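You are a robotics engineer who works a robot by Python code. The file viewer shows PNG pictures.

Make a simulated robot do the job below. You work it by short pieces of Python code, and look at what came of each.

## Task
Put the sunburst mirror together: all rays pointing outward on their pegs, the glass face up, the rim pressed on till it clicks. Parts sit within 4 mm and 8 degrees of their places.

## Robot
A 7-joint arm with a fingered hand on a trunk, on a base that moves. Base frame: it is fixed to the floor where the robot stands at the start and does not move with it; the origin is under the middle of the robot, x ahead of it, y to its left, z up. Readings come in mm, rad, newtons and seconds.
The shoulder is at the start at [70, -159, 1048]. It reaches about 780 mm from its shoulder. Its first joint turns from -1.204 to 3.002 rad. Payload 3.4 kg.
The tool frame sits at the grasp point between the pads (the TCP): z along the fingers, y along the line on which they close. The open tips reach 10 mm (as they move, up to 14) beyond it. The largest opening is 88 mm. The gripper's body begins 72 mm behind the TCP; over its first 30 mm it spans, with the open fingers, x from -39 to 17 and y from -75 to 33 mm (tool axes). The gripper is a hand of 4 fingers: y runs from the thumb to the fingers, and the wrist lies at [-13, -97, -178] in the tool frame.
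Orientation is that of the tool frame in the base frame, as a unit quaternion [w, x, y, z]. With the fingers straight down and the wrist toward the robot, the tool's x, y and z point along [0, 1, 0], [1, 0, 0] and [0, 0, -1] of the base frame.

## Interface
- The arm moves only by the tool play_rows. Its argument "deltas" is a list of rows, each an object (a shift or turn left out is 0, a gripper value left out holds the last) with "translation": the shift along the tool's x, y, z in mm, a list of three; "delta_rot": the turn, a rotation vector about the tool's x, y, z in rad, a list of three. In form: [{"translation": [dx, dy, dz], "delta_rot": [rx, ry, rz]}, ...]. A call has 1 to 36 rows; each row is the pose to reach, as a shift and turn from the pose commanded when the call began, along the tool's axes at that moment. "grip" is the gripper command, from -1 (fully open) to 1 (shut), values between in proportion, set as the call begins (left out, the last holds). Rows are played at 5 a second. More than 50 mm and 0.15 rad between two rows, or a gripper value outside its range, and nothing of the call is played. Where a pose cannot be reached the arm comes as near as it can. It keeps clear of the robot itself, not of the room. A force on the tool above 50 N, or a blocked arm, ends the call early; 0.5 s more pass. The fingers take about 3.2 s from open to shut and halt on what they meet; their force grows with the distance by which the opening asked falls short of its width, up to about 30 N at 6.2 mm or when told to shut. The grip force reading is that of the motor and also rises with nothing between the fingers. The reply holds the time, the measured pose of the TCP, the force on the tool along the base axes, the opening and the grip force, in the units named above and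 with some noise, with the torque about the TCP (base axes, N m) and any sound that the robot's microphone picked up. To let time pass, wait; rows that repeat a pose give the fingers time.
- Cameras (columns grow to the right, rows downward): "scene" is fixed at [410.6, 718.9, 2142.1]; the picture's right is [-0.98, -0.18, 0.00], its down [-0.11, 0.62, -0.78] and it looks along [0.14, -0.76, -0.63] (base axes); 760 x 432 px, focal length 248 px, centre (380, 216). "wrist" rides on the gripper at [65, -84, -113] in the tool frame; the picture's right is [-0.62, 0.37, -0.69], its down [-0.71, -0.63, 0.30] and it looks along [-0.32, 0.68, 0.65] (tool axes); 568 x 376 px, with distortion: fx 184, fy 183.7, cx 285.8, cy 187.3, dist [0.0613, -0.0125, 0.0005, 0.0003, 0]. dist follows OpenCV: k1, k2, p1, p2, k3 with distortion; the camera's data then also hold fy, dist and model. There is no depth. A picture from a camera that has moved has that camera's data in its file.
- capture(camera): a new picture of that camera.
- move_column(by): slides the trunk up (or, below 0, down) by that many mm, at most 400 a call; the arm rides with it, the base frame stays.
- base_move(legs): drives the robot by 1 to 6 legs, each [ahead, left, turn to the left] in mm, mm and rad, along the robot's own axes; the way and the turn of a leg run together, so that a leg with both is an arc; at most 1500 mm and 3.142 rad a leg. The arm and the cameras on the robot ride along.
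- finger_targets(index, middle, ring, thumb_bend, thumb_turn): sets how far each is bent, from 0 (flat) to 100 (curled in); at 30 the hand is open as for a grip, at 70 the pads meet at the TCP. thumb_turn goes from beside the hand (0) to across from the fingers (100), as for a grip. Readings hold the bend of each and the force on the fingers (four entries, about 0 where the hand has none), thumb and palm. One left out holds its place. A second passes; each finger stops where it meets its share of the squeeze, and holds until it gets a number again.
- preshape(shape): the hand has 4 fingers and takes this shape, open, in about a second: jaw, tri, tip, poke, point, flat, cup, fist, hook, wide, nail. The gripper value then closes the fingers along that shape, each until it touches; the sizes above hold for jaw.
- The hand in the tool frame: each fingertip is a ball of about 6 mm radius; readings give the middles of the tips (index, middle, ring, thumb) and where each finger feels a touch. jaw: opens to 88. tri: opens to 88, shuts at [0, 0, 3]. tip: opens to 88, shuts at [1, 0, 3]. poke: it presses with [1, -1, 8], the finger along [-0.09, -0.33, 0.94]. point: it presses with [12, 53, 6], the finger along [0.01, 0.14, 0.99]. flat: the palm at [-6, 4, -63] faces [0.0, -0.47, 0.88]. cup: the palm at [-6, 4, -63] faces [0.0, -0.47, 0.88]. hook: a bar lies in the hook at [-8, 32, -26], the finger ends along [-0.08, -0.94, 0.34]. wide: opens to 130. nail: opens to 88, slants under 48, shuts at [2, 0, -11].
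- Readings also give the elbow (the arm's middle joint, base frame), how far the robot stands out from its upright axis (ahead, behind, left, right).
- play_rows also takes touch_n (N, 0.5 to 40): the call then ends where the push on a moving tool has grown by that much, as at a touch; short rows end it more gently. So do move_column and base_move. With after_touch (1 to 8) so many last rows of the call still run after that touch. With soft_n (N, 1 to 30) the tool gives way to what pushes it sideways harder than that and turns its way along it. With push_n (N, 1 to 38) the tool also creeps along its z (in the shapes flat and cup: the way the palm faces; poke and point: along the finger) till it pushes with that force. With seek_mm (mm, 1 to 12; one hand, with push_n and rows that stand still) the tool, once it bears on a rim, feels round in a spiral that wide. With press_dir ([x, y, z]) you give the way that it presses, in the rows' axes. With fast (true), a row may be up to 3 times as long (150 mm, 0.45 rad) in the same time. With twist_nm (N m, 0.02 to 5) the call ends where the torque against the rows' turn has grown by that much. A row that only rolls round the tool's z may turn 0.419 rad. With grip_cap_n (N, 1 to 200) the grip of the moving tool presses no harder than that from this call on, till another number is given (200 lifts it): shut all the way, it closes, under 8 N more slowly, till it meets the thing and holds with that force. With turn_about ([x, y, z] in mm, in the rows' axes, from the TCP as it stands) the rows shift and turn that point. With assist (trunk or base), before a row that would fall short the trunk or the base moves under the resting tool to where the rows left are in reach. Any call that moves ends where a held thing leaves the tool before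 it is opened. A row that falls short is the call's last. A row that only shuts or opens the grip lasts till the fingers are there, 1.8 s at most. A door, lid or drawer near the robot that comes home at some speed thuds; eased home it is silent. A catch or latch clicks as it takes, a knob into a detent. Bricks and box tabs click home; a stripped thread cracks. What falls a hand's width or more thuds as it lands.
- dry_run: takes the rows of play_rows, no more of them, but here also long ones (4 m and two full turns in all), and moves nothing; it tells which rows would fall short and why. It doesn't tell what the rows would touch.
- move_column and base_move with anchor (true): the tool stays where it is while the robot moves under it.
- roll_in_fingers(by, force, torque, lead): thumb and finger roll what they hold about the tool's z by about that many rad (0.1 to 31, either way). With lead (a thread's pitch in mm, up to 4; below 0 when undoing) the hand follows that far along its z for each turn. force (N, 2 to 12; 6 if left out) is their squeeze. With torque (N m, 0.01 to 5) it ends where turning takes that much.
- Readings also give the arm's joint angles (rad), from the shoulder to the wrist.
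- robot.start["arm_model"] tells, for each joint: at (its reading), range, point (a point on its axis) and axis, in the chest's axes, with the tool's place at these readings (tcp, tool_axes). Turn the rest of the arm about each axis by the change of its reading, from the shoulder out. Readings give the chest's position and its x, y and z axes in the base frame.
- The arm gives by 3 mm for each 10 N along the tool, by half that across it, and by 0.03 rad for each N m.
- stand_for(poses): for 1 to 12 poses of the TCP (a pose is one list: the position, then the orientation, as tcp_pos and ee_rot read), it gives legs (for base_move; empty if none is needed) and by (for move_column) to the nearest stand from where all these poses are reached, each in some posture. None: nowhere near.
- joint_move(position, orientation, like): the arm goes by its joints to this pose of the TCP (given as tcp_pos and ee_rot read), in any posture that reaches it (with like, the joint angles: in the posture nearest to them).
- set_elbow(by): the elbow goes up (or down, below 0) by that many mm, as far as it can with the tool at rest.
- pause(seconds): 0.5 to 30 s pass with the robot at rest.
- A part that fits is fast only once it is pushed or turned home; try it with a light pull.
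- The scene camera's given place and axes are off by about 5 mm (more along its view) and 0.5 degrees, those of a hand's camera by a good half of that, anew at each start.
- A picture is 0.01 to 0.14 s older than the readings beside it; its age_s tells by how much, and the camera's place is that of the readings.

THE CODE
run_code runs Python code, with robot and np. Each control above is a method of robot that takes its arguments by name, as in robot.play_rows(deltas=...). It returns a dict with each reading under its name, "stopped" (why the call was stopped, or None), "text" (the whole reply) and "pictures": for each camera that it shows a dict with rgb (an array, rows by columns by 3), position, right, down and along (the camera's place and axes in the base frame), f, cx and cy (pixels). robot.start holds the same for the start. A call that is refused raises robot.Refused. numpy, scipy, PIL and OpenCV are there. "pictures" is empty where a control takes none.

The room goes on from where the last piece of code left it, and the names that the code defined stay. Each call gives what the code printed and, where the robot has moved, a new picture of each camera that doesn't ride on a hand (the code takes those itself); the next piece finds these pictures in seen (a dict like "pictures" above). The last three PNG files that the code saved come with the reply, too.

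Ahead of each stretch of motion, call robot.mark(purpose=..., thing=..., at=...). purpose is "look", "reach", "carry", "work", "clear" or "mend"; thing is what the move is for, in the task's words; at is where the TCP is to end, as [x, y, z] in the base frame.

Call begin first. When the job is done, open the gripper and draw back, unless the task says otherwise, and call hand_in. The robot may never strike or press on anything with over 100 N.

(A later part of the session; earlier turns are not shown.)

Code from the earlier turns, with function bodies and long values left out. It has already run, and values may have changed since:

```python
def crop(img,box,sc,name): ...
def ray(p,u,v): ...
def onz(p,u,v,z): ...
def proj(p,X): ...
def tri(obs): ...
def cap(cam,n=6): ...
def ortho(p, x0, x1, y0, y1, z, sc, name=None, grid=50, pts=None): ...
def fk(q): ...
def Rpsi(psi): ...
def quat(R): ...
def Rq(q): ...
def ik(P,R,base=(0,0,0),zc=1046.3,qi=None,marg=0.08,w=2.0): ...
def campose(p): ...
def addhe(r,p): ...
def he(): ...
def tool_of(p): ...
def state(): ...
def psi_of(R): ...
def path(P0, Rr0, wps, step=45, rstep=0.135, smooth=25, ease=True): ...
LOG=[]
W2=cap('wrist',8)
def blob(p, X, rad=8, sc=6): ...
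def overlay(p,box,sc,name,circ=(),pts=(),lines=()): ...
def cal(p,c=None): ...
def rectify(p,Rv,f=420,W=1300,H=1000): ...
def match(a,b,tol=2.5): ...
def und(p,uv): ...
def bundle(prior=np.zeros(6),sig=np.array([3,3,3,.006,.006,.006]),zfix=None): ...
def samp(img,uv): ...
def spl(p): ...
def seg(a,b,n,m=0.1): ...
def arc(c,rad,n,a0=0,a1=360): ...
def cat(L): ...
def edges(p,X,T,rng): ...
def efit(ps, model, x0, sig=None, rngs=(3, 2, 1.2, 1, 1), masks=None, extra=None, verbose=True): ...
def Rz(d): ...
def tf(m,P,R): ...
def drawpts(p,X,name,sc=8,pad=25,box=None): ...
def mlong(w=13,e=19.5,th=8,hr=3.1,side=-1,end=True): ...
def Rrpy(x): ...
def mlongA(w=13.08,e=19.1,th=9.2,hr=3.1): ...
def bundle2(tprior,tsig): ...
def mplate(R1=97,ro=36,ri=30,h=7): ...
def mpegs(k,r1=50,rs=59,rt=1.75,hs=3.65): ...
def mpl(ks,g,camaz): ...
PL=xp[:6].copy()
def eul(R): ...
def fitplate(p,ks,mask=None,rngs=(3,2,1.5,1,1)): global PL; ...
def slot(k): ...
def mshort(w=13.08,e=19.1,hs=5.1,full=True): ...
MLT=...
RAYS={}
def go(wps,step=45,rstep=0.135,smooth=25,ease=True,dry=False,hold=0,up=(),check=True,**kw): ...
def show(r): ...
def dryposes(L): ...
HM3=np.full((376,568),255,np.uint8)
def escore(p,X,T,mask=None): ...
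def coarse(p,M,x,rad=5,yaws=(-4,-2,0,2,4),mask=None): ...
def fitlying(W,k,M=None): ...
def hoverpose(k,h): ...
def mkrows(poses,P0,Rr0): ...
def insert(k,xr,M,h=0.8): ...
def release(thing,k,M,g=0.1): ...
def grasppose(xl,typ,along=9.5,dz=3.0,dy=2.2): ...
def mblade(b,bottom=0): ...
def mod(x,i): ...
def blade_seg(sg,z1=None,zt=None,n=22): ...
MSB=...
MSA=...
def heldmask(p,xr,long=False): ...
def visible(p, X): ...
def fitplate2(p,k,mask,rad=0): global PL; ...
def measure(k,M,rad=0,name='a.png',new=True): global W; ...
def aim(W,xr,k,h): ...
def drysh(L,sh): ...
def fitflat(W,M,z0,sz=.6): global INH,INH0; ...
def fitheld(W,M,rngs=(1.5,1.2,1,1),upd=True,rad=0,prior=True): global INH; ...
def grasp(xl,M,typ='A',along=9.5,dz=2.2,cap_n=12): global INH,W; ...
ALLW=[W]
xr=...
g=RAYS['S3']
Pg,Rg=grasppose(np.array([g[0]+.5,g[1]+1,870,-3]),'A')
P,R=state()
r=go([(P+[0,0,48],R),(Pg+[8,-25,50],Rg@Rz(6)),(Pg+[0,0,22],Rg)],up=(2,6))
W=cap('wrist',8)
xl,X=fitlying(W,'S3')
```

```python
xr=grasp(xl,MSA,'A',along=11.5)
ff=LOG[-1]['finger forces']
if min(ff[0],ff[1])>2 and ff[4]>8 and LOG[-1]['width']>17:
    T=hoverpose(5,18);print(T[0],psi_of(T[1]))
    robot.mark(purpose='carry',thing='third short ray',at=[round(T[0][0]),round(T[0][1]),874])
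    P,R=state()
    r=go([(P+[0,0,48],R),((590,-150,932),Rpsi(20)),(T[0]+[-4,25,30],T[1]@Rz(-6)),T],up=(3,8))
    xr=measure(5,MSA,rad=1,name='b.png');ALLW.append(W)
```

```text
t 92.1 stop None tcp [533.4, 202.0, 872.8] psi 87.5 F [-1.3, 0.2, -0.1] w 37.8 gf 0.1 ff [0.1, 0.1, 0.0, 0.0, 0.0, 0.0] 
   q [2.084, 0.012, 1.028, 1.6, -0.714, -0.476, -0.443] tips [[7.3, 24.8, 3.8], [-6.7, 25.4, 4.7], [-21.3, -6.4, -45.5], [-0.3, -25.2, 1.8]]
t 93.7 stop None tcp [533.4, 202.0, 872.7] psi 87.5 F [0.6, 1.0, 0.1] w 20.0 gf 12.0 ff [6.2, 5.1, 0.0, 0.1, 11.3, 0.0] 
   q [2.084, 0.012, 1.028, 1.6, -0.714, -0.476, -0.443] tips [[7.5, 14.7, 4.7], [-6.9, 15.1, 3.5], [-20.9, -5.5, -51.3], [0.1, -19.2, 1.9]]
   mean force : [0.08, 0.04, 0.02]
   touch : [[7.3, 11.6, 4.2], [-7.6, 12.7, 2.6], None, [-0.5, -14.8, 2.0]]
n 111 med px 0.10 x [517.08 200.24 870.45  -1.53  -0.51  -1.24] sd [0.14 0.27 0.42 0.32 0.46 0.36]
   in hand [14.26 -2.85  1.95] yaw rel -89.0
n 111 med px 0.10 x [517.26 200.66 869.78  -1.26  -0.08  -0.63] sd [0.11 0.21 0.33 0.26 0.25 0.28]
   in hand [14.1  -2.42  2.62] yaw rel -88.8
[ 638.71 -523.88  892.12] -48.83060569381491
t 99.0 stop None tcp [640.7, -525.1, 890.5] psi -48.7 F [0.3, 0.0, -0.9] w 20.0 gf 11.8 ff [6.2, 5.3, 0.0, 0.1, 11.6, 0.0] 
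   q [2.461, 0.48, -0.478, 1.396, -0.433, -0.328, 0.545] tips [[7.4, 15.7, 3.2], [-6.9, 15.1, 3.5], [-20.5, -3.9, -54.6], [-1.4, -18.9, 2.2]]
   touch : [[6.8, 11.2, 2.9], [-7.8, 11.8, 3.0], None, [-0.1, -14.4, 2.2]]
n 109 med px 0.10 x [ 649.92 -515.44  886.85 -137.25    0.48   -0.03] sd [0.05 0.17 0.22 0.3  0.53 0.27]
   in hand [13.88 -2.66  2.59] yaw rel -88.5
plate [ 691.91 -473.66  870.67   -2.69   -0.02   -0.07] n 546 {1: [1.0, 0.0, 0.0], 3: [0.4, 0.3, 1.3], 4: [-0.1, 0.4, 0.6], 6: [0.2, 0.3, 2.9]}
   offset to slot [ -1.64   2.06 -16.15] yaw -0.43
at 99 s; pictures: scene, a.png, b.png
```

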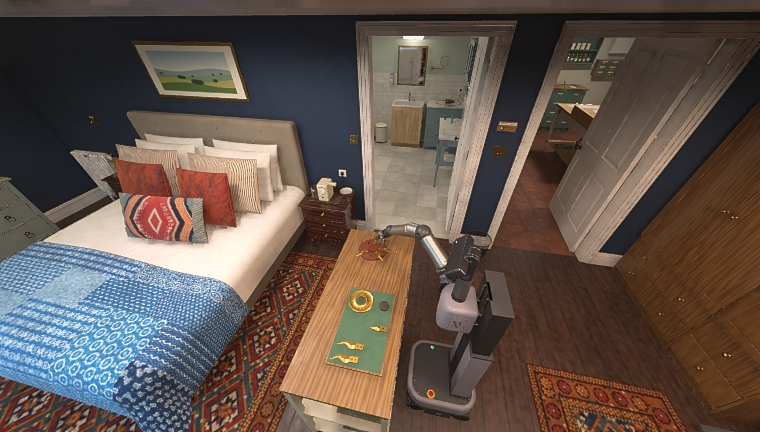

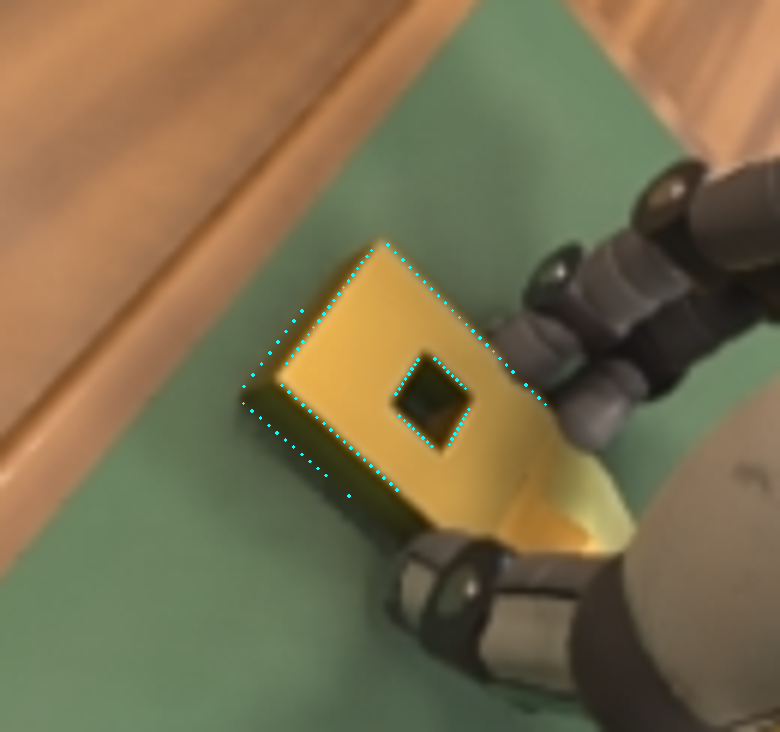

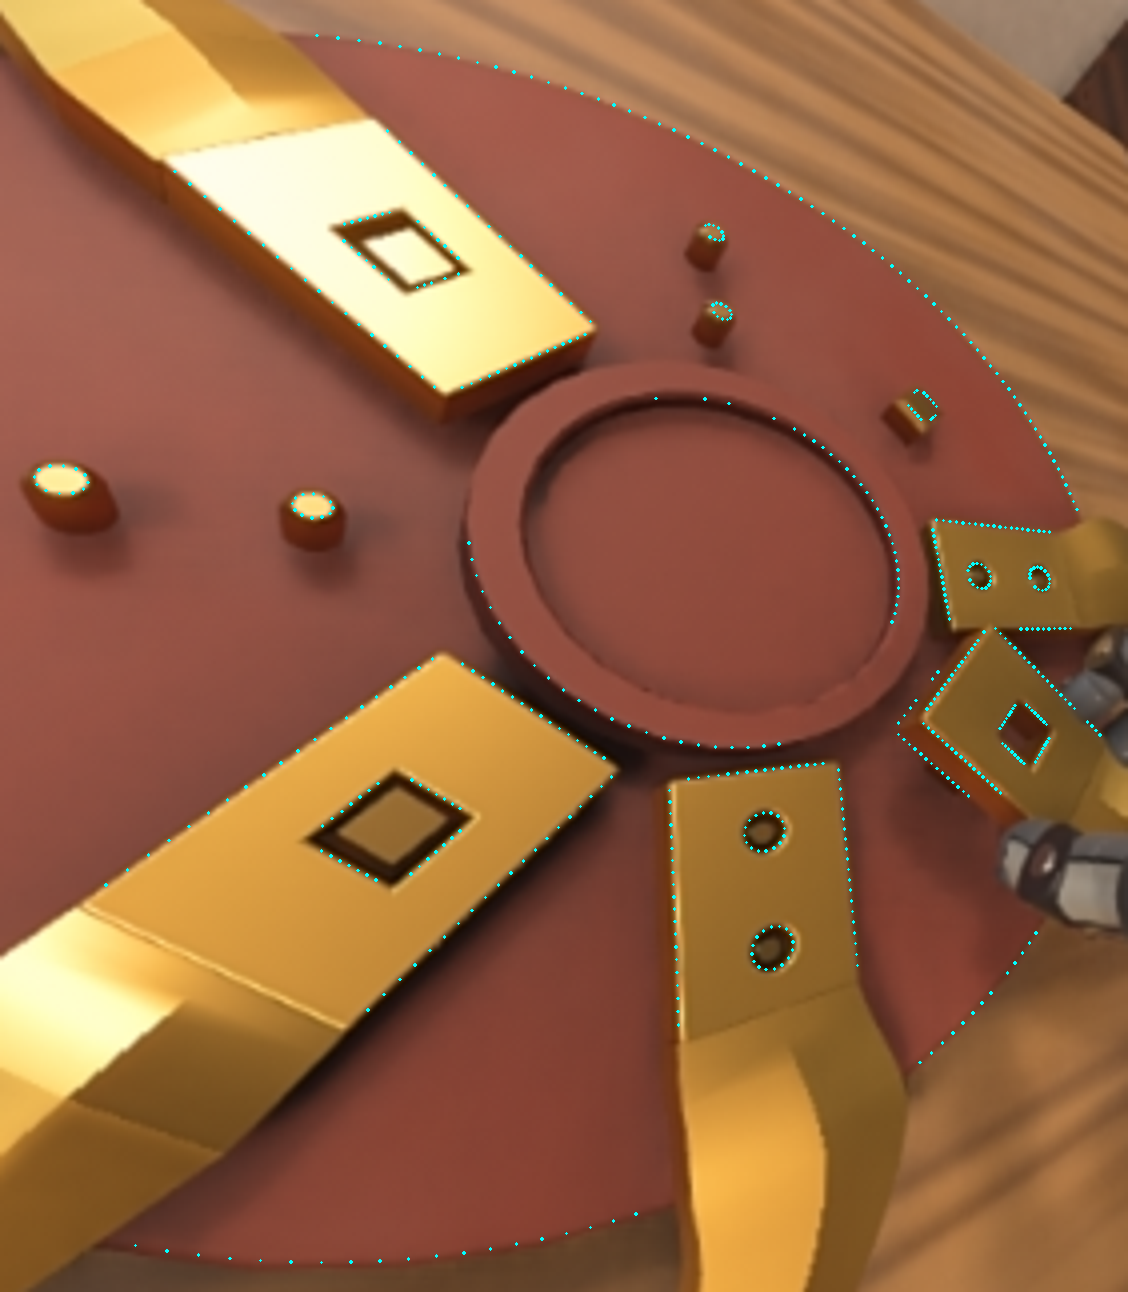

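```python
def place(k,xr,M,thing,level=False):
    for it in range(3):
        off=np.linalg.norm((slot(k)[0]-xr[:3])[:2])
        if not level: xr[4]=0
        if off<1.1 and xr[2]-PL[2]<16: break
        go([aim(W,xr,k,12.0-.4*it)],step=4)
        xr=measure(k,M,rad=1);ALLW.append(W)
    else:
        print('not aligned');return xr
    h0=xr[2]-slot(k)[0][2];a=aim(W,xr,k,min(11,h0-.5));b=aim(W,xr,k,.8)
    r=go([a,b],step=2.2,smooth=0,ease=False,touch_n=3.5)
    xr=measure(k,M,rad=1);ALLW.append(W);crop(W['rgb'],(170,130,350,310),5,'w.png')
    return xr
xr=place(5,xr,MSA,'third short ray')
```

```text
offset to slot [ -1.64   2.06 -16.15] yaw -0.43
t 100.7 stop None tcp [639.3, -521.2, 886.4] psi -49.1 F [0.0, 0.0, -0.7] w 20.0 gf 11.9 ff [6.3, 5.5, 0.0, 0.0, 11.6, 0.0] 
   q [2.456, 0.459, -0.49, 1.424, -0.426, -0.309, 0.564] tips [[7.4, 15.7, 3.2], [-6.9, 15.1, 3.5], [-20.5, -3.9, -54.6], [-1.4, -18.9, 2.2]]
   touch : [[7.3, 11.1, 2.9], [-8.0, 11.6, 2.7], None, [0.3, -15.3, 1.5]]
n 111 med px 0.10 x [ 647.24 -510.45  884.24 -137.65    0.21   -0.13] sd [0.05 0.15 0.21 0.28 0.45 0.27]
   in hand [13.83 -2.64  2.6 ] yaw rel -88.4
plate [ 690.97 -472.53  872.16   -2.63    0.11    0.07] n 553 {1: [1.0, -0.0, -0.2], 3: [0.4, 0.2, 1.3], 4: [-0.0, 0.2, 0.5], 6: [0.1, 0.2, 2.9]}
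   offset to slot [  0.14  -1.84 -12.06] yaw 0.02
   offset to slot [  0.14  -1.84 -12.06] yaw 0.02
t 101.2 stop None tcp [639.4, -523.8, 886.8] psi -49.1 F [-0.3, -0.3, 0.3] w 20.0 gf 12.4 ff [6.2, 5.4, 0.0, 0.0, 11.6, 0.0] 
   q [2.456, 0.466, -0.489, 1.417, -0.428, -0.312, 0.559] tips [[7.4, 15.7, 3.2], [-6.9, 15.1, 3.5], [-20.5, -3.9, -54.6], [-1.4, -18.9, 2.2]]
   touch : [[6.9, 11.1, 3.9], [-8.5, 12.4, 3.2], None, [-0.7, -14.7, 1.5]]
n 112 med px 0.10 x [ 644.68 -513.05  884.17 -137.76    0.4    -0.11] sd [0.05 0.15 0.21 0.29 0.48 0.27]
   in hand [13.78 -2.73  2.57] yaw rel -88.4
plate [ 688.8  -473.34  871.94   -2.8     0.06    0.02] n 543 {1: [1.0, 0.0, -0.0], 3: [0.4, 0.3, 1.3], 4: [-0.1, 0.3, 0.6], 6: [0.1, 0.3, 3.0]}
   offset to slot [  0.42   0.07 -12.19] yaw -0.03
   offset to slot [  0.42   0.07 -12.19] yaw -0.03
   offset to slot [  0.42   0.07 -12.19] yaw -0.03
t 102.8 stop None tcp [639.4, -524.5, 873.0] psi -49.1 F [-1.3, -0.3, 0.9] w 19.9 gf 12.0 ff [6.1, 5.0, 0.1, 0.1, 11.7, 0.1] 
   q [2.424, 0.468, -0.485, 1.414, -0.422, -0.288, 0.567] tips [[7.4, 15.7, 3.2], [-6.9, 15.1, 3.5], [-20.5, -3.9, -54.6], [0.5, -18.8, 1.5]]
   touch : [[7.0, 11.2, 3.0], [-8.2, 11.3, 3.2], None, [-0.3, -15.0, 1.6]]
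n 105 med px 0.14 x [ 646.94 -513.15  871.49 -137.85    0.5    -0.1 ] sd [0.05 0.16 0.22 0.3  0.51 0.28]
   in hand [13.78 -2.58  2.55] yaw rel -88.6
plate [ 689.8  -473.42  870.75   -2.65   -0.      0.01] n 553 {1: [1.1, -0.1, -0.1], 3: [0.4, 0.3, 1.3], 4: [-0.0, 0.3, 0.6], 6: [0.2, 0.3, 2.9]}
   offset to slot [-0.75 -0.01 -0.74] yaw 0.20
at 103 s; pictures: scene, a.png, w.png
```

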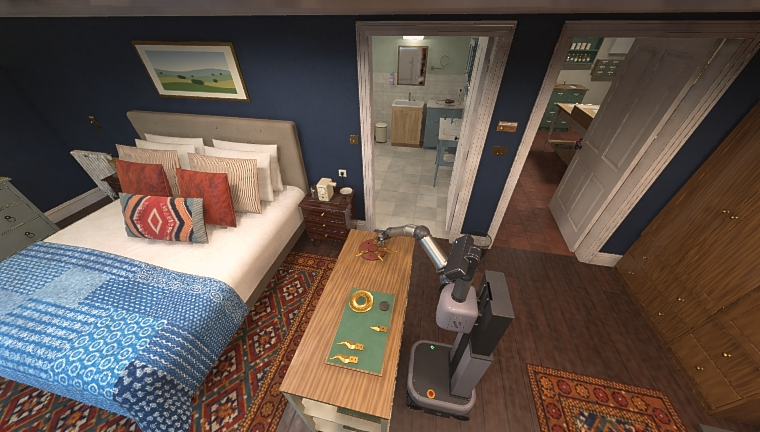

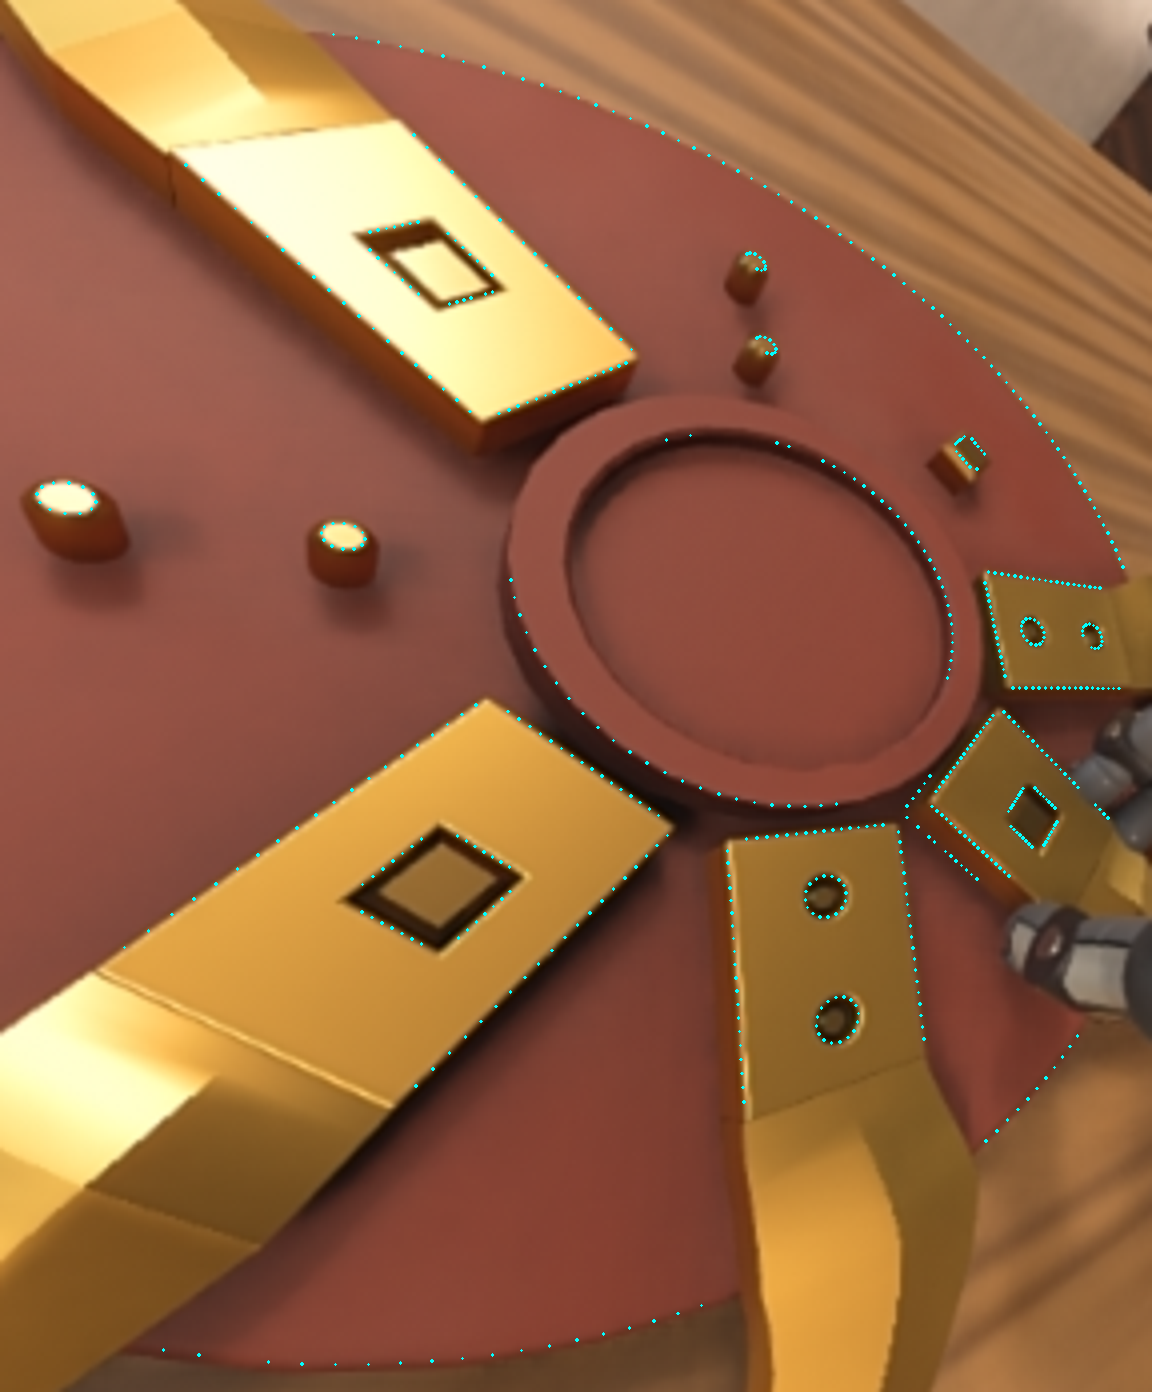

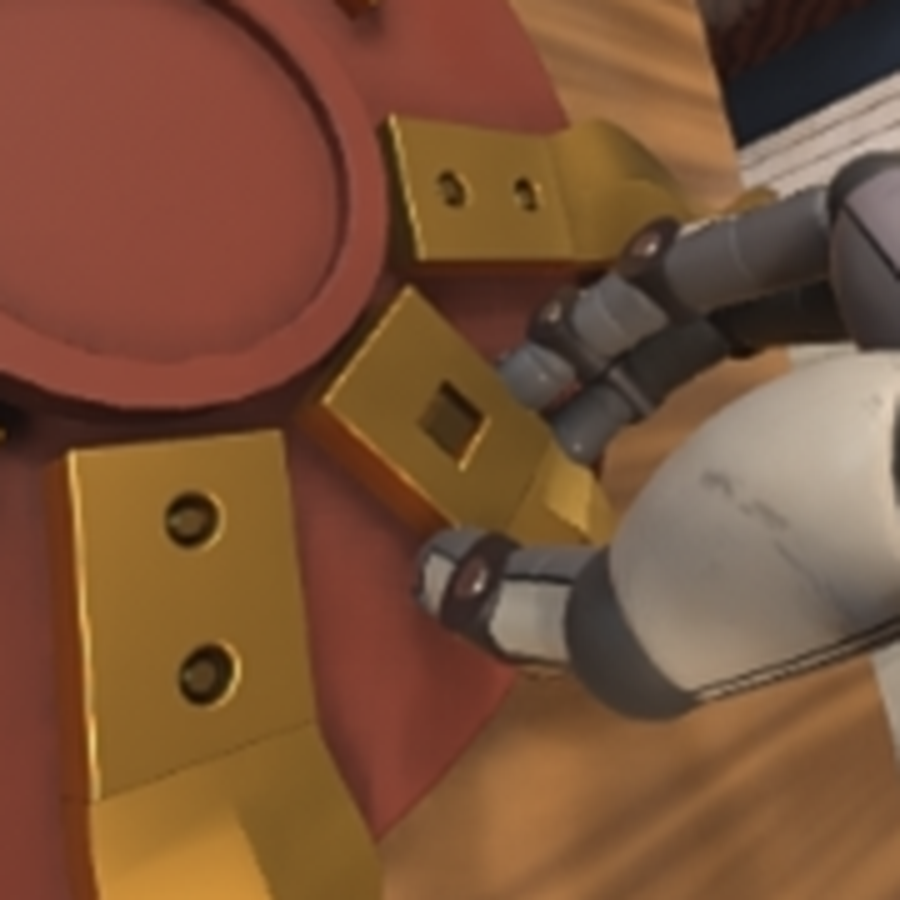

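```python
xr=release('third short ray',5,MSA,0.14);ALLW.append(W)
for sy in (100,130,160,190):
    print(sy);drysh([((640,-520+sy,925),-49),((627,190,920),-93),((627,192,872),-93),((627,190,920),-93),((695,-404,920),-3),((695,-404,872),-3)],(0,sy))
for sy in (160,190,220):
    print('L4',sy);drysh([((640,-520+sy,925),-49),((695,-404,920),-3),((639,255,920),-89),((639,255,872),-89)],(0,sy))
for sx,sy in ((0,-160),(0,-200),(0,-250),(10,-200)):
    print('k0',sx,sy);drysh([((640+sx,-520+sy,925),-49),((762,-476,915),-94),((762,-476,872),-94)],(sx,sy))
```

```text
t 104.2 stop None tcp [639.9, -524.3, 873.0] psi -49.1 F [-0.3, -0.3, 0.8] w 37.4 gf 0.1 ff [0.2, 0.0, 0.0, 0.1, 0.1, 0.0] 
   q [2.423, 0.468, -0.483, 1.412, -0.422, -0.288, 0.567] tips [[7.4, 25.2, 4.0], [-7.8, 23.4, 2.7], [-21.4, -6.2, -46.9], [0.1, -26.4, 2.8]]
   mean force : [0.0, -0.12, 0.34]
n 109 med px 0.09 x [ 646.91 -513.02  871.44 -137.26    0.8     0.78] sd [0.05 0.16 0.21 0.29 0.5  0.26]
   in hand [13.36 -2.92  2.51] yaw rel -88.1
plate [ 689.74 -473.44  870.78   -2.63   -0.      0.02] n 552 {1: [1.1, -0.0, -0.1], 3: [0.4, 0.3, 1.3], 4: [-0.1, 0.3, 0.5], 6: [0.2, 0.2, 2.4]}
   offset to slot [-0.76 -0.18 -0.68] yaw -0.37
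100
every row is in reach

130
every row is in reach

160
every row is in reach

190
would fall short: row 5, 6 (row 5: the arm is stretched; short by 19.0 mm and 0.052 rad; no clear posture reaches the last pose from here; it does with the base 100.0 mm ahead and 0.0 to the left; it does with the tool turned by [-0.384, -0.349, 0.0] rad about the base axes; with assist the robot looks for a place from which the rows are in reach)

L4 160
would fall short: row 3 (row 3: the arm would meet the robot's body; short by 12.0 mm and 0.035 rad; the last pose is in reach with the trunk moved by 50.0 mm; with assist the robot looks for a place from which the rows are in reach)

L4 190
would fall short: row 2 (row 2: the arm is stretched; short by 12.0 mm and 0.105 rad; the last pose is in reach with the trunk moved by 100.0 mm; with assist the robot looks for a place from which the rows are in reach)

L4 220
would fall short: row 2, 3 (row 2: the arm is stretched; short by 29.0 mm and 0.192 rad; another posture of the arm reaches the last pose; with assist the robot looks for a place from which the rows are in reach)

k0 0 -160
every row is in reach

k0 0 -200
every row is in reach

k0 0 -250
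every row is in reach

k0 10 -200
every row is in reach
at 104 s; pictures: scene, b.png
```

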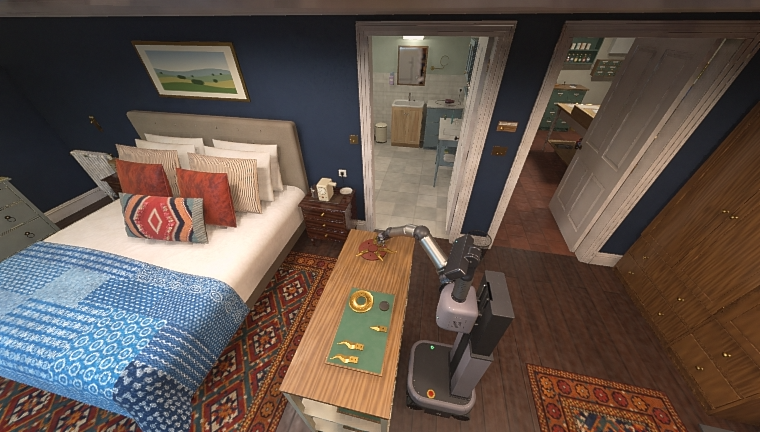

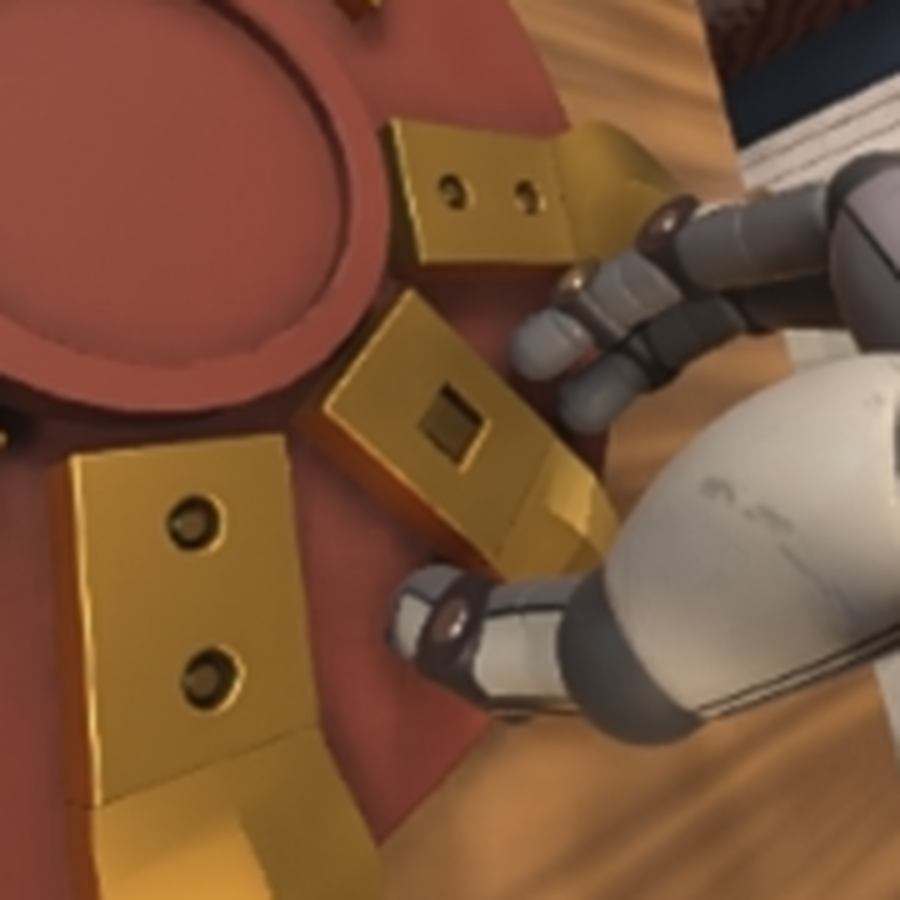

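```python
g=RAYS['L3'];Pg,Rg=grasppose(np.array([g[0]+.5,g[1]+1,870,-3]),'B',along=10)
robot.mark(purpose='reach',thing='third long ray',at=[float(v) for v in Pg.round()])
P,R=state()
r=go([(P+[0,0,48],R),(Pg+[0,-175,48],Rg@Rz(-4)),(Pg+[0,-115,28],Rg)],up=(2,6))
r=robot.base_move(legs=[[0,115,0]]);LOG.append(r);show(r);print(r['robot x, y, heading'])
W=cap('wrist',8);addhe(r,W);WL3=W
xl,X=fitlying(W,'L3');drawpts(cal(W),X,'a.png',4,box=(80,60,340,300));print(tool_of(W)[0])
ortho(cal(W),590,750,150,300,868,6,'b.png',10)
```

```text
t 110.5 stop None tcp [628.0, 79.0, 902.4] psi -92.4 F [-0.5, -0.2, 0.6] w 37.2 gf 0.0 ff [0.0, 0.0, 0.1, 0.0, 0.1, 0.1] 
   q [1.986, -0.372, 0.892, 0.831, -1.054, -1.854, 2.548] tips [[7.4, 25.2, 4.0], [-7.8, 23.4, 2.7], [-21.4, -6.2, -46.9], [0.1, -26.4, 2.8]]
t 113.0 stop None tcp [628.3, 193.7, 902.2] psi -92.4 F [-0.3, -0.1, 0.8] w 37.2 gf 0.1 ff [0.0, 0.0, 0.0, 0.0, 0.1, 0.1] 
   q [1.864, -0.3, 1.157, 0.834, -1.344, -1.979, 2.601] tips [[7.4, 25.2, 4.0], [-7.8, 23.4, 2.7], [-21.4, -6.2, -46.9], [0.1, -26.4, 2.8]]
[120.6, 104.6, 0.003]
n 41 med px 0.05 x [613.08 195.1  869.51  -3.3 ] sd [0.3  0.33 0.57 0.34]
[625.98 193.24 902.5 ]
at 113 s; pictures: scene, a.png, b.png
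```

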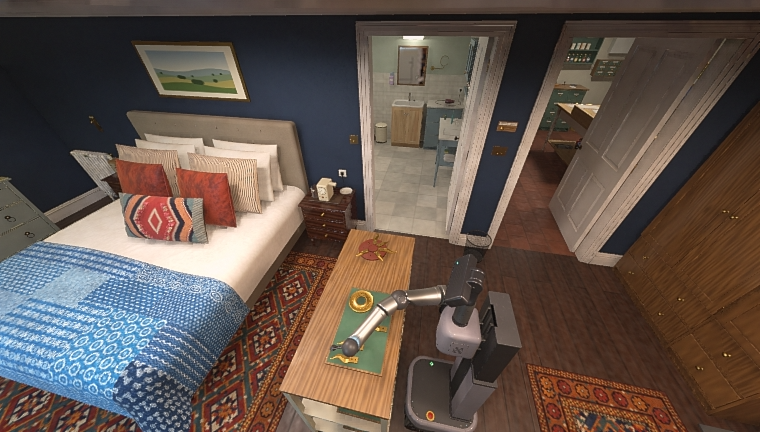

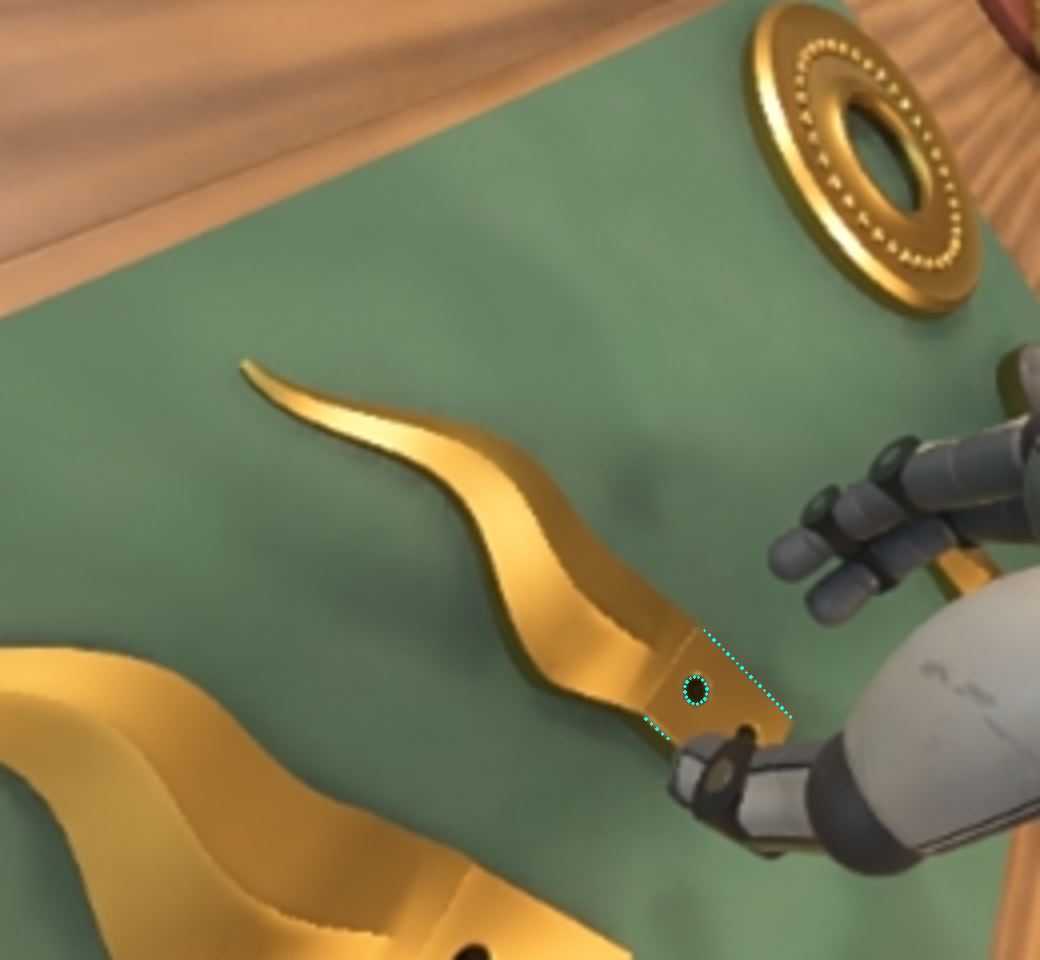

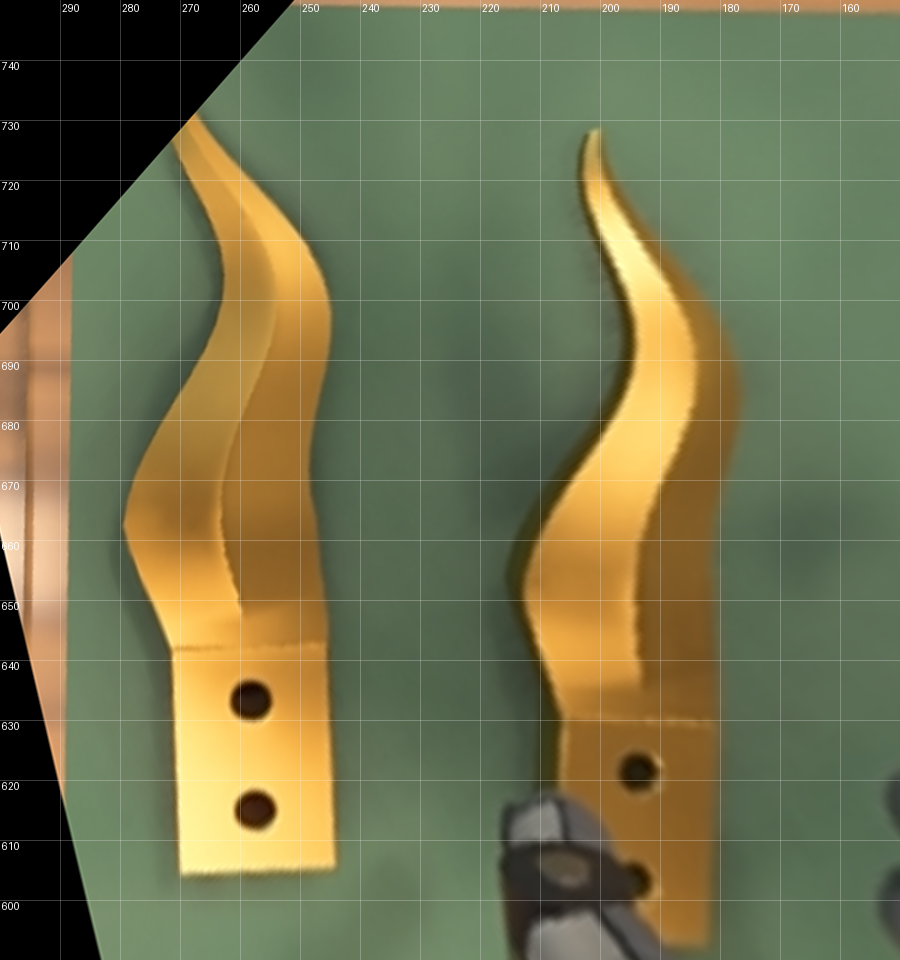

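```python
from scipy.interpolate import CubicSpline
p=cal(W)
x4,X=fitlying(W,'L4')
kx=np.array([22,30,38,44,52,60,68,76,84,92,100,108,116.])
zf=lambda x,z1=-.4,zt=-7.5: np.interp(x,[19,38,120],[0,z1,zt])
def edge_y(x,sg):
    ys=np.arange(-30,30,.1);X=np.stack([np.full_like(ys,x),ys,np.full_like(ys,zf(x))],1)@Rz(xl[3]).T+xl[:3] if x>100 else np.stack([np.full_like(ys,x),ys,np.full_like(ys,zf(x))],1)@Rz(x4[3]).T+x4[:3]
    c=samp(spl(p),proj(p,X));m=(c[:,0]-c[:,1]>0)&(np.abs(ys)<24);return ys[m].max() if sg>0 else ys[m].min()
yp=np.array([edge_y(x,1) for x in kx]);ym=np.array([edge_y(x,-1) for x in kx]);print(yp,ym)
def mwave(yp,ym,z1,zt):
    xs=np.linspace(23,114,46);L=[]
    for y in (yp,ym):
        cs=CubicSpline(kx,y);X=np.stack([xs,cs(xs),zf(xs,z1,zt)],1);T=np.stack([np.ones_like(xs),cs(xs,1),0*xs-.08],1);L.append((X,T/np.linalg.norm(T,axis=1)[:,None]))
    return cat(L)
views=[(W,'L3'),(W,'L4'),(W2,'L2'),(W2,'L3')]
pz=[xl,x4,fitlying(W2,'L2')[0],fitlying(W2,'L3')[0]];ps=[cal(w) for w,k in views]
def mod(x,i):
    q=x[28+4*i:32+4*i];return tf(cat([MLT,mwave(x[:13],x[13:26],x[26],x[27])]),q[:3],Rz(q[3]))
x0=np.r_[yp,ym,-.4,-7.5,np.ravel(pz)]
x,E=efit(ps,mod,x0,sig=np.full(len(x0),2.),masks=[HM3]*4,rngs=(2,1.5,1.2,1,1),extra=lambda x:np.array([(x[30]-x[34])/.2,(x[38]-x[42])/.2]))
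MW=mwave(x[:13],x[13:26],x[26],x[27]);xl=x[28:32];print(x[26:28],xl,x[32:36])
drawpts(p,np.vstack([mod(x,0)[0],mod(x,1)[0]]),'a.png',4,5)
MLB=cat([MW,arc((9,0,0),3.1,20),seg((-11,-13.08,0),(17,-13.08,0),20,0)])
```

```text
n 82 med px 0.10 x [623.11 257.69 866.47   2.12] sd [0.16 0.03 0.26 0.12]
[15.2 18.2 20.6 19.9 16.6 11.6  6.4  2.9  2.4  4.5  8.1 12.5 10. ] [-13.9 -13.2 -12.7 -11.9 -12.2 -14.1 -16.2 -16.8 -14.7  -9.7  -2.9   5.9   8.9]
n 88 med px 0.05 x [627.05 140.88 870.04  -3.98] sd [0.39 0.95 0.7  0.59]
n 87 med px 0.10 x [616.57 193.3  870.55  -3.27] sd [0.36 1.14 0.71 0.64]
n 660 med px 0.10 x [ 14.6   17.68  20.12  19.44  15.87  10.94   5.84   2.5    1.96   4.27   7.93  10.75  10.72 -13.53 -12.56 -12.05 -11.41 -11.79 -13.71 -15.7  -16.07
 -13.4   -8.22  -1.19   4.66   9.92  -0.84  -6.72 611.29 193.6  866.94  -2.77 623.62 257.74 867.1    2.04 627.22 141.65 869.46  -3.91 617.03 194.91
 869.53  -2.93] sd [0.17 0.11 0.11 0.11 0.13 0.15 0.16 0.16 0.19 0.22 0.24 0.26 0.41 0.21 0.11 0.12 0.13 0.14 0.15 0.16 0.18 0.22 0.27 0.3  0.3  0.59 0.14 0.4  0.18
 0.18 0.3  0.16 0.15 0.03 0.26 0.12 0.3  0.67 0.5  0.28 0.27 0.8  0.5  0.32]
[-0.84 -6.72] [611.29 193.6  866.94  -2.77] [623.62 257.74 867.1    2.04]
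at 113 s; pictures: a.png
```

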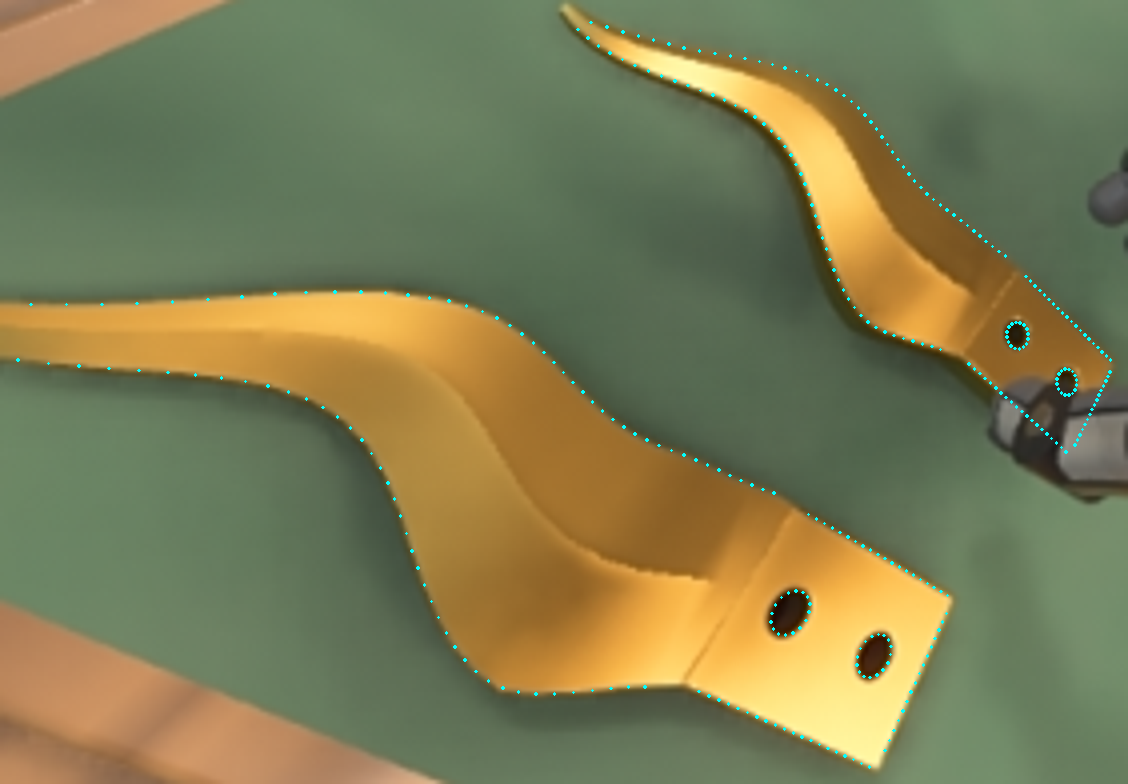

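```python
xl=xl.copy();xl[:3]=onz(p,*proj(p,xl[:3])[0],867.7)
xr=grasp(xl,MLB,'B',along=12)
```

```text
t 115.6 stop stopped in row 9: the force on the tool changed by as much as was asked; the commanded pose now lies on the row's line, as far along as the tool got tcp [624.4, 191.7, 871.6] psi -92.4 F [0.3, -0.1, 0.4] w 37.3 gf 0.0 ff [0.0, 0.1, 0.1, 0.0, 0.1, 0.0] 
   q [1.852, -0.3, 1.066, 0.885, -1.281, -1.894, 2.641] tips [[7.4, 25.2, 4.0], [-7.7, 24.9, 3.1], [-21.4, -6.2, -46.9], [0.6, -23.9, 3.6]]
t 117.2 stop None tcp [624.6, 191.6, 871.9] psi -92.4 F [0.6, -0.1, 0.7] w 18.4 gf 12.1 ff [7.8, 5.0, 0.0, 0.0, 12.1, 0.0] 
   q [1.852, -0.3, 1.066, 0.885, -1.283, -1.894, 2.639] tips [[6.9, 15.0, 4.2], [-7.5, 16.0, 3.6], [-20.7, -5.8, -51.3], [-0.8, -18.2, 2.3]]
   mean force : [0.06, -0.13, 0.47]
   touch : [[7.0, 11.9, 5.1], [-6.6, 12.0, 2.6], None, [0.4, -14.4, 3.5]]
n 129 med px 0.10 x [611.48 189.21 867.19   1.68  -0.67   0.4 ] sd [0.08 0.14 0.23 0.17 0.27 0.27]
   in hand [-12.13   1.02   5.74] yaw rel 94.2
n 129 med px 0.10 x [611.59 189.55 867.78   1.37  -0.13   0.41] sd [0.08 0.13 0.21 0.14 0.2  0.24]
   in hand [-12.04   0.67   5.15] yaw rel 93.9
at 117 s; pictures: scene, a.png
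```

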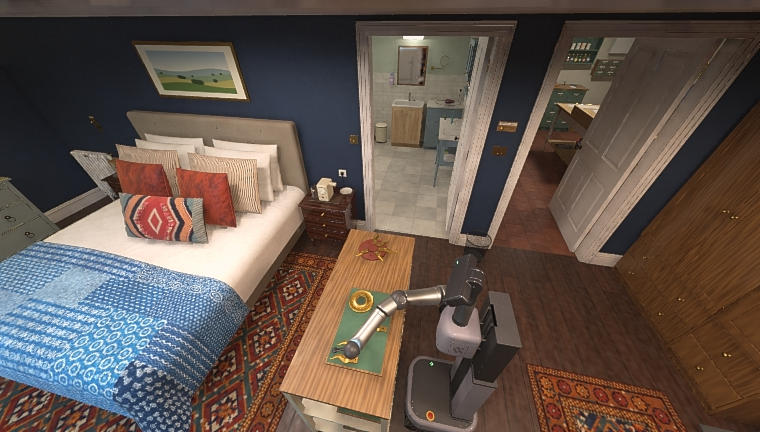

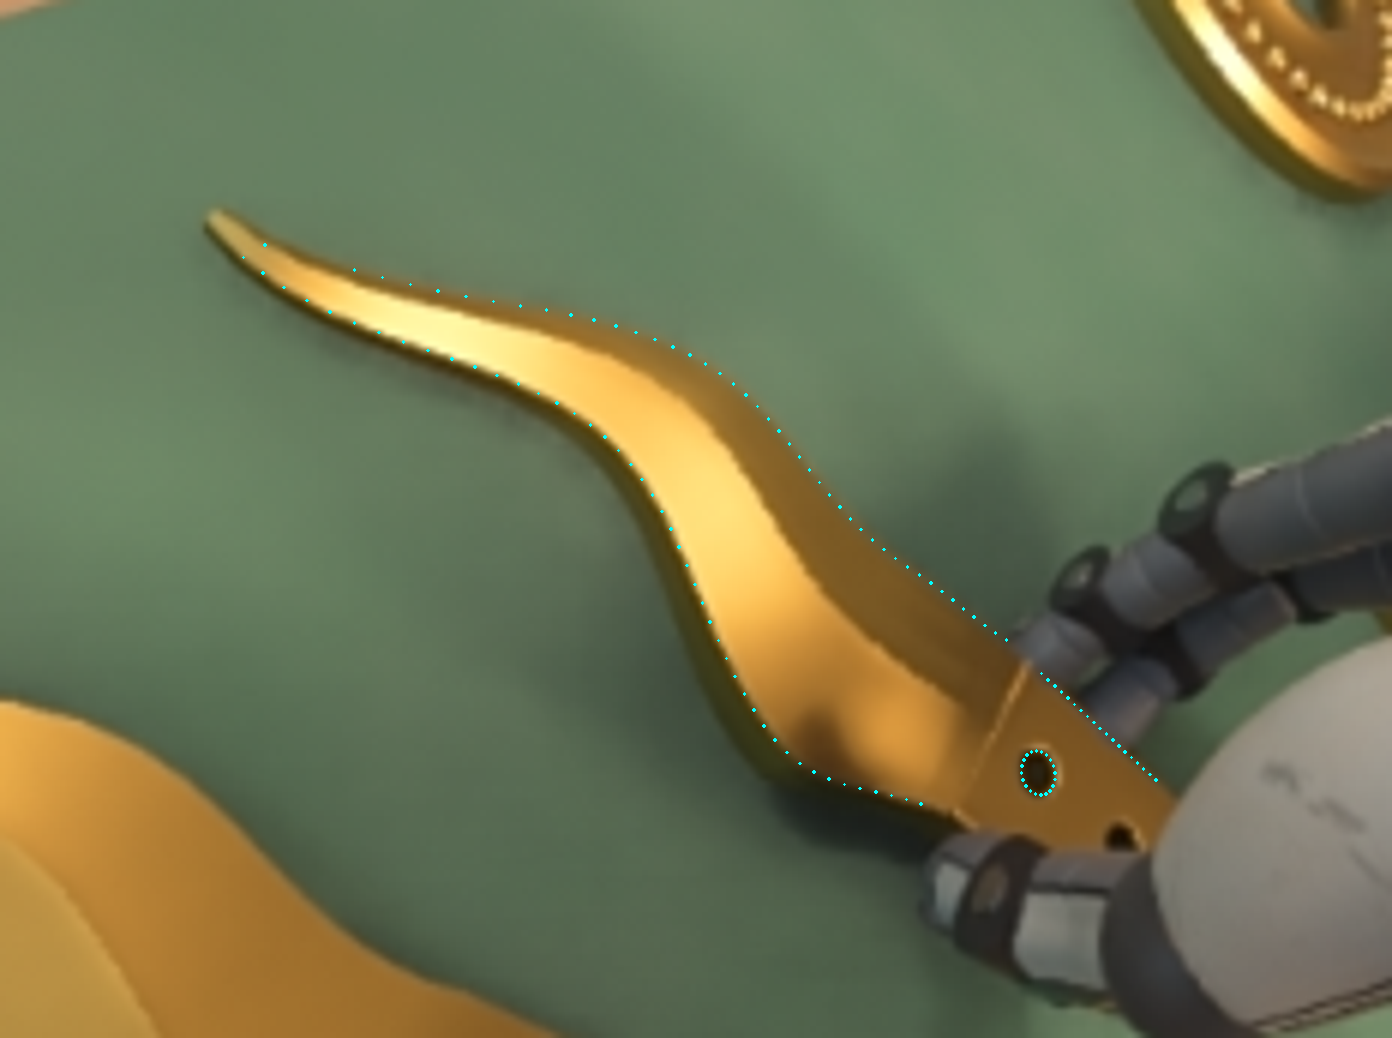

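```python
WG3=W
def mroot(w): return cat([seg((-19.1,-w,0),(17,-w,0),20,.04),seg((-19.1,w,0),(17,w,0),20,.04),seg((-19.1,-13.08,0),(-19.1,13.08,0),16),arc((-9,0,0),3.1,16),arc((9,0,0),3.1,16)])
def mod(x,i):
    q=x[28+4*i:32+4*i];return tf(cat([mroot(x[44+i]),mwave(x[:13],x[13:26],x[26],x[27])]),q[:3],Rz(q[3]))
x0=np.r_[x,[13.]*4]
xb,E=efit(ps,mod,x0,sig=np.full(len(x0),3.),masks=[HM3]*4,rngs=(1.2,1.2,1,1,1,1),extra=lambda x:np.array([(x[30]-x[34])/.2,(x[38]-x[42])/.2,(x[30]-869.8)/.1,(x[38]-870)/.3]))
MW=mwave(xb[:13],xb[13:26],xb[26],xb[27]);MLB=cat([MW,arc((9,0,0),3.1,20),seg((-11,-13.0,0),(17,-13.0,0),20,0)])
fitheld(W,MLB,rad=1,prior=False);xr,Xr=fitflat(W,MLB,2.8);drawpts(cal(W),Xr,'a.png',6,30)
```

```text
n 662 med px 0.09 x [ 14.42  17.54  19.72  18.65  14.8    9.73   4.78   1.94   2.04   4.88   8.49  10.62   9.32 -13.25 -12.31 -11.82 -11.21 -11.87 -13.93 -15.75 -15.55
 -12.3   -6.53   0.45   5.81  12.26  -0.5   -6.11 613.08 195.13 869.78  -2.49 625.15 258.08 869.9    2.14 627.03 140.72 870.16  -4.55 616.76 193.86
 870.21  -3.57  12.93  12.73  13.29  13.49] sd [0.15 0.1  0.1  0.09 0.11 0.13 0.14 0.15 0.17 0.19 0.2  0.23 0.39 0.19 0.09 0.1  0.11 0.12 0.14 0.14 0.16 0.18 0.21 0.23 0.26 0.52 0.13 0.38 0.09
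 0.08 0.1  0.16 0.09 0.03 0.15 0.1  0.18 0.37 0.26 0.25 0.19 0.51 0.31 0.3  0.07 0.03 0.13 0.15]
n 129 med px 0.10 x [613.34 191.33 870.35   1.74  -0.26   1.05] sd [0.08 0.14 0.22 0.15 0.24 0.25]
   in hand [-10.36  -1.18   2.58] yaw rel 94.2
n 129 med px 0.10 x [613.31 191.31 870.29   1.65  -0.13   0.78] sd [0.07 0.12 0.19 0.13 0.19 0.22]
   in hand [-10.39  -1.15   2.65] yaw rel 94.1
at 117 s; pictures: a.png
```

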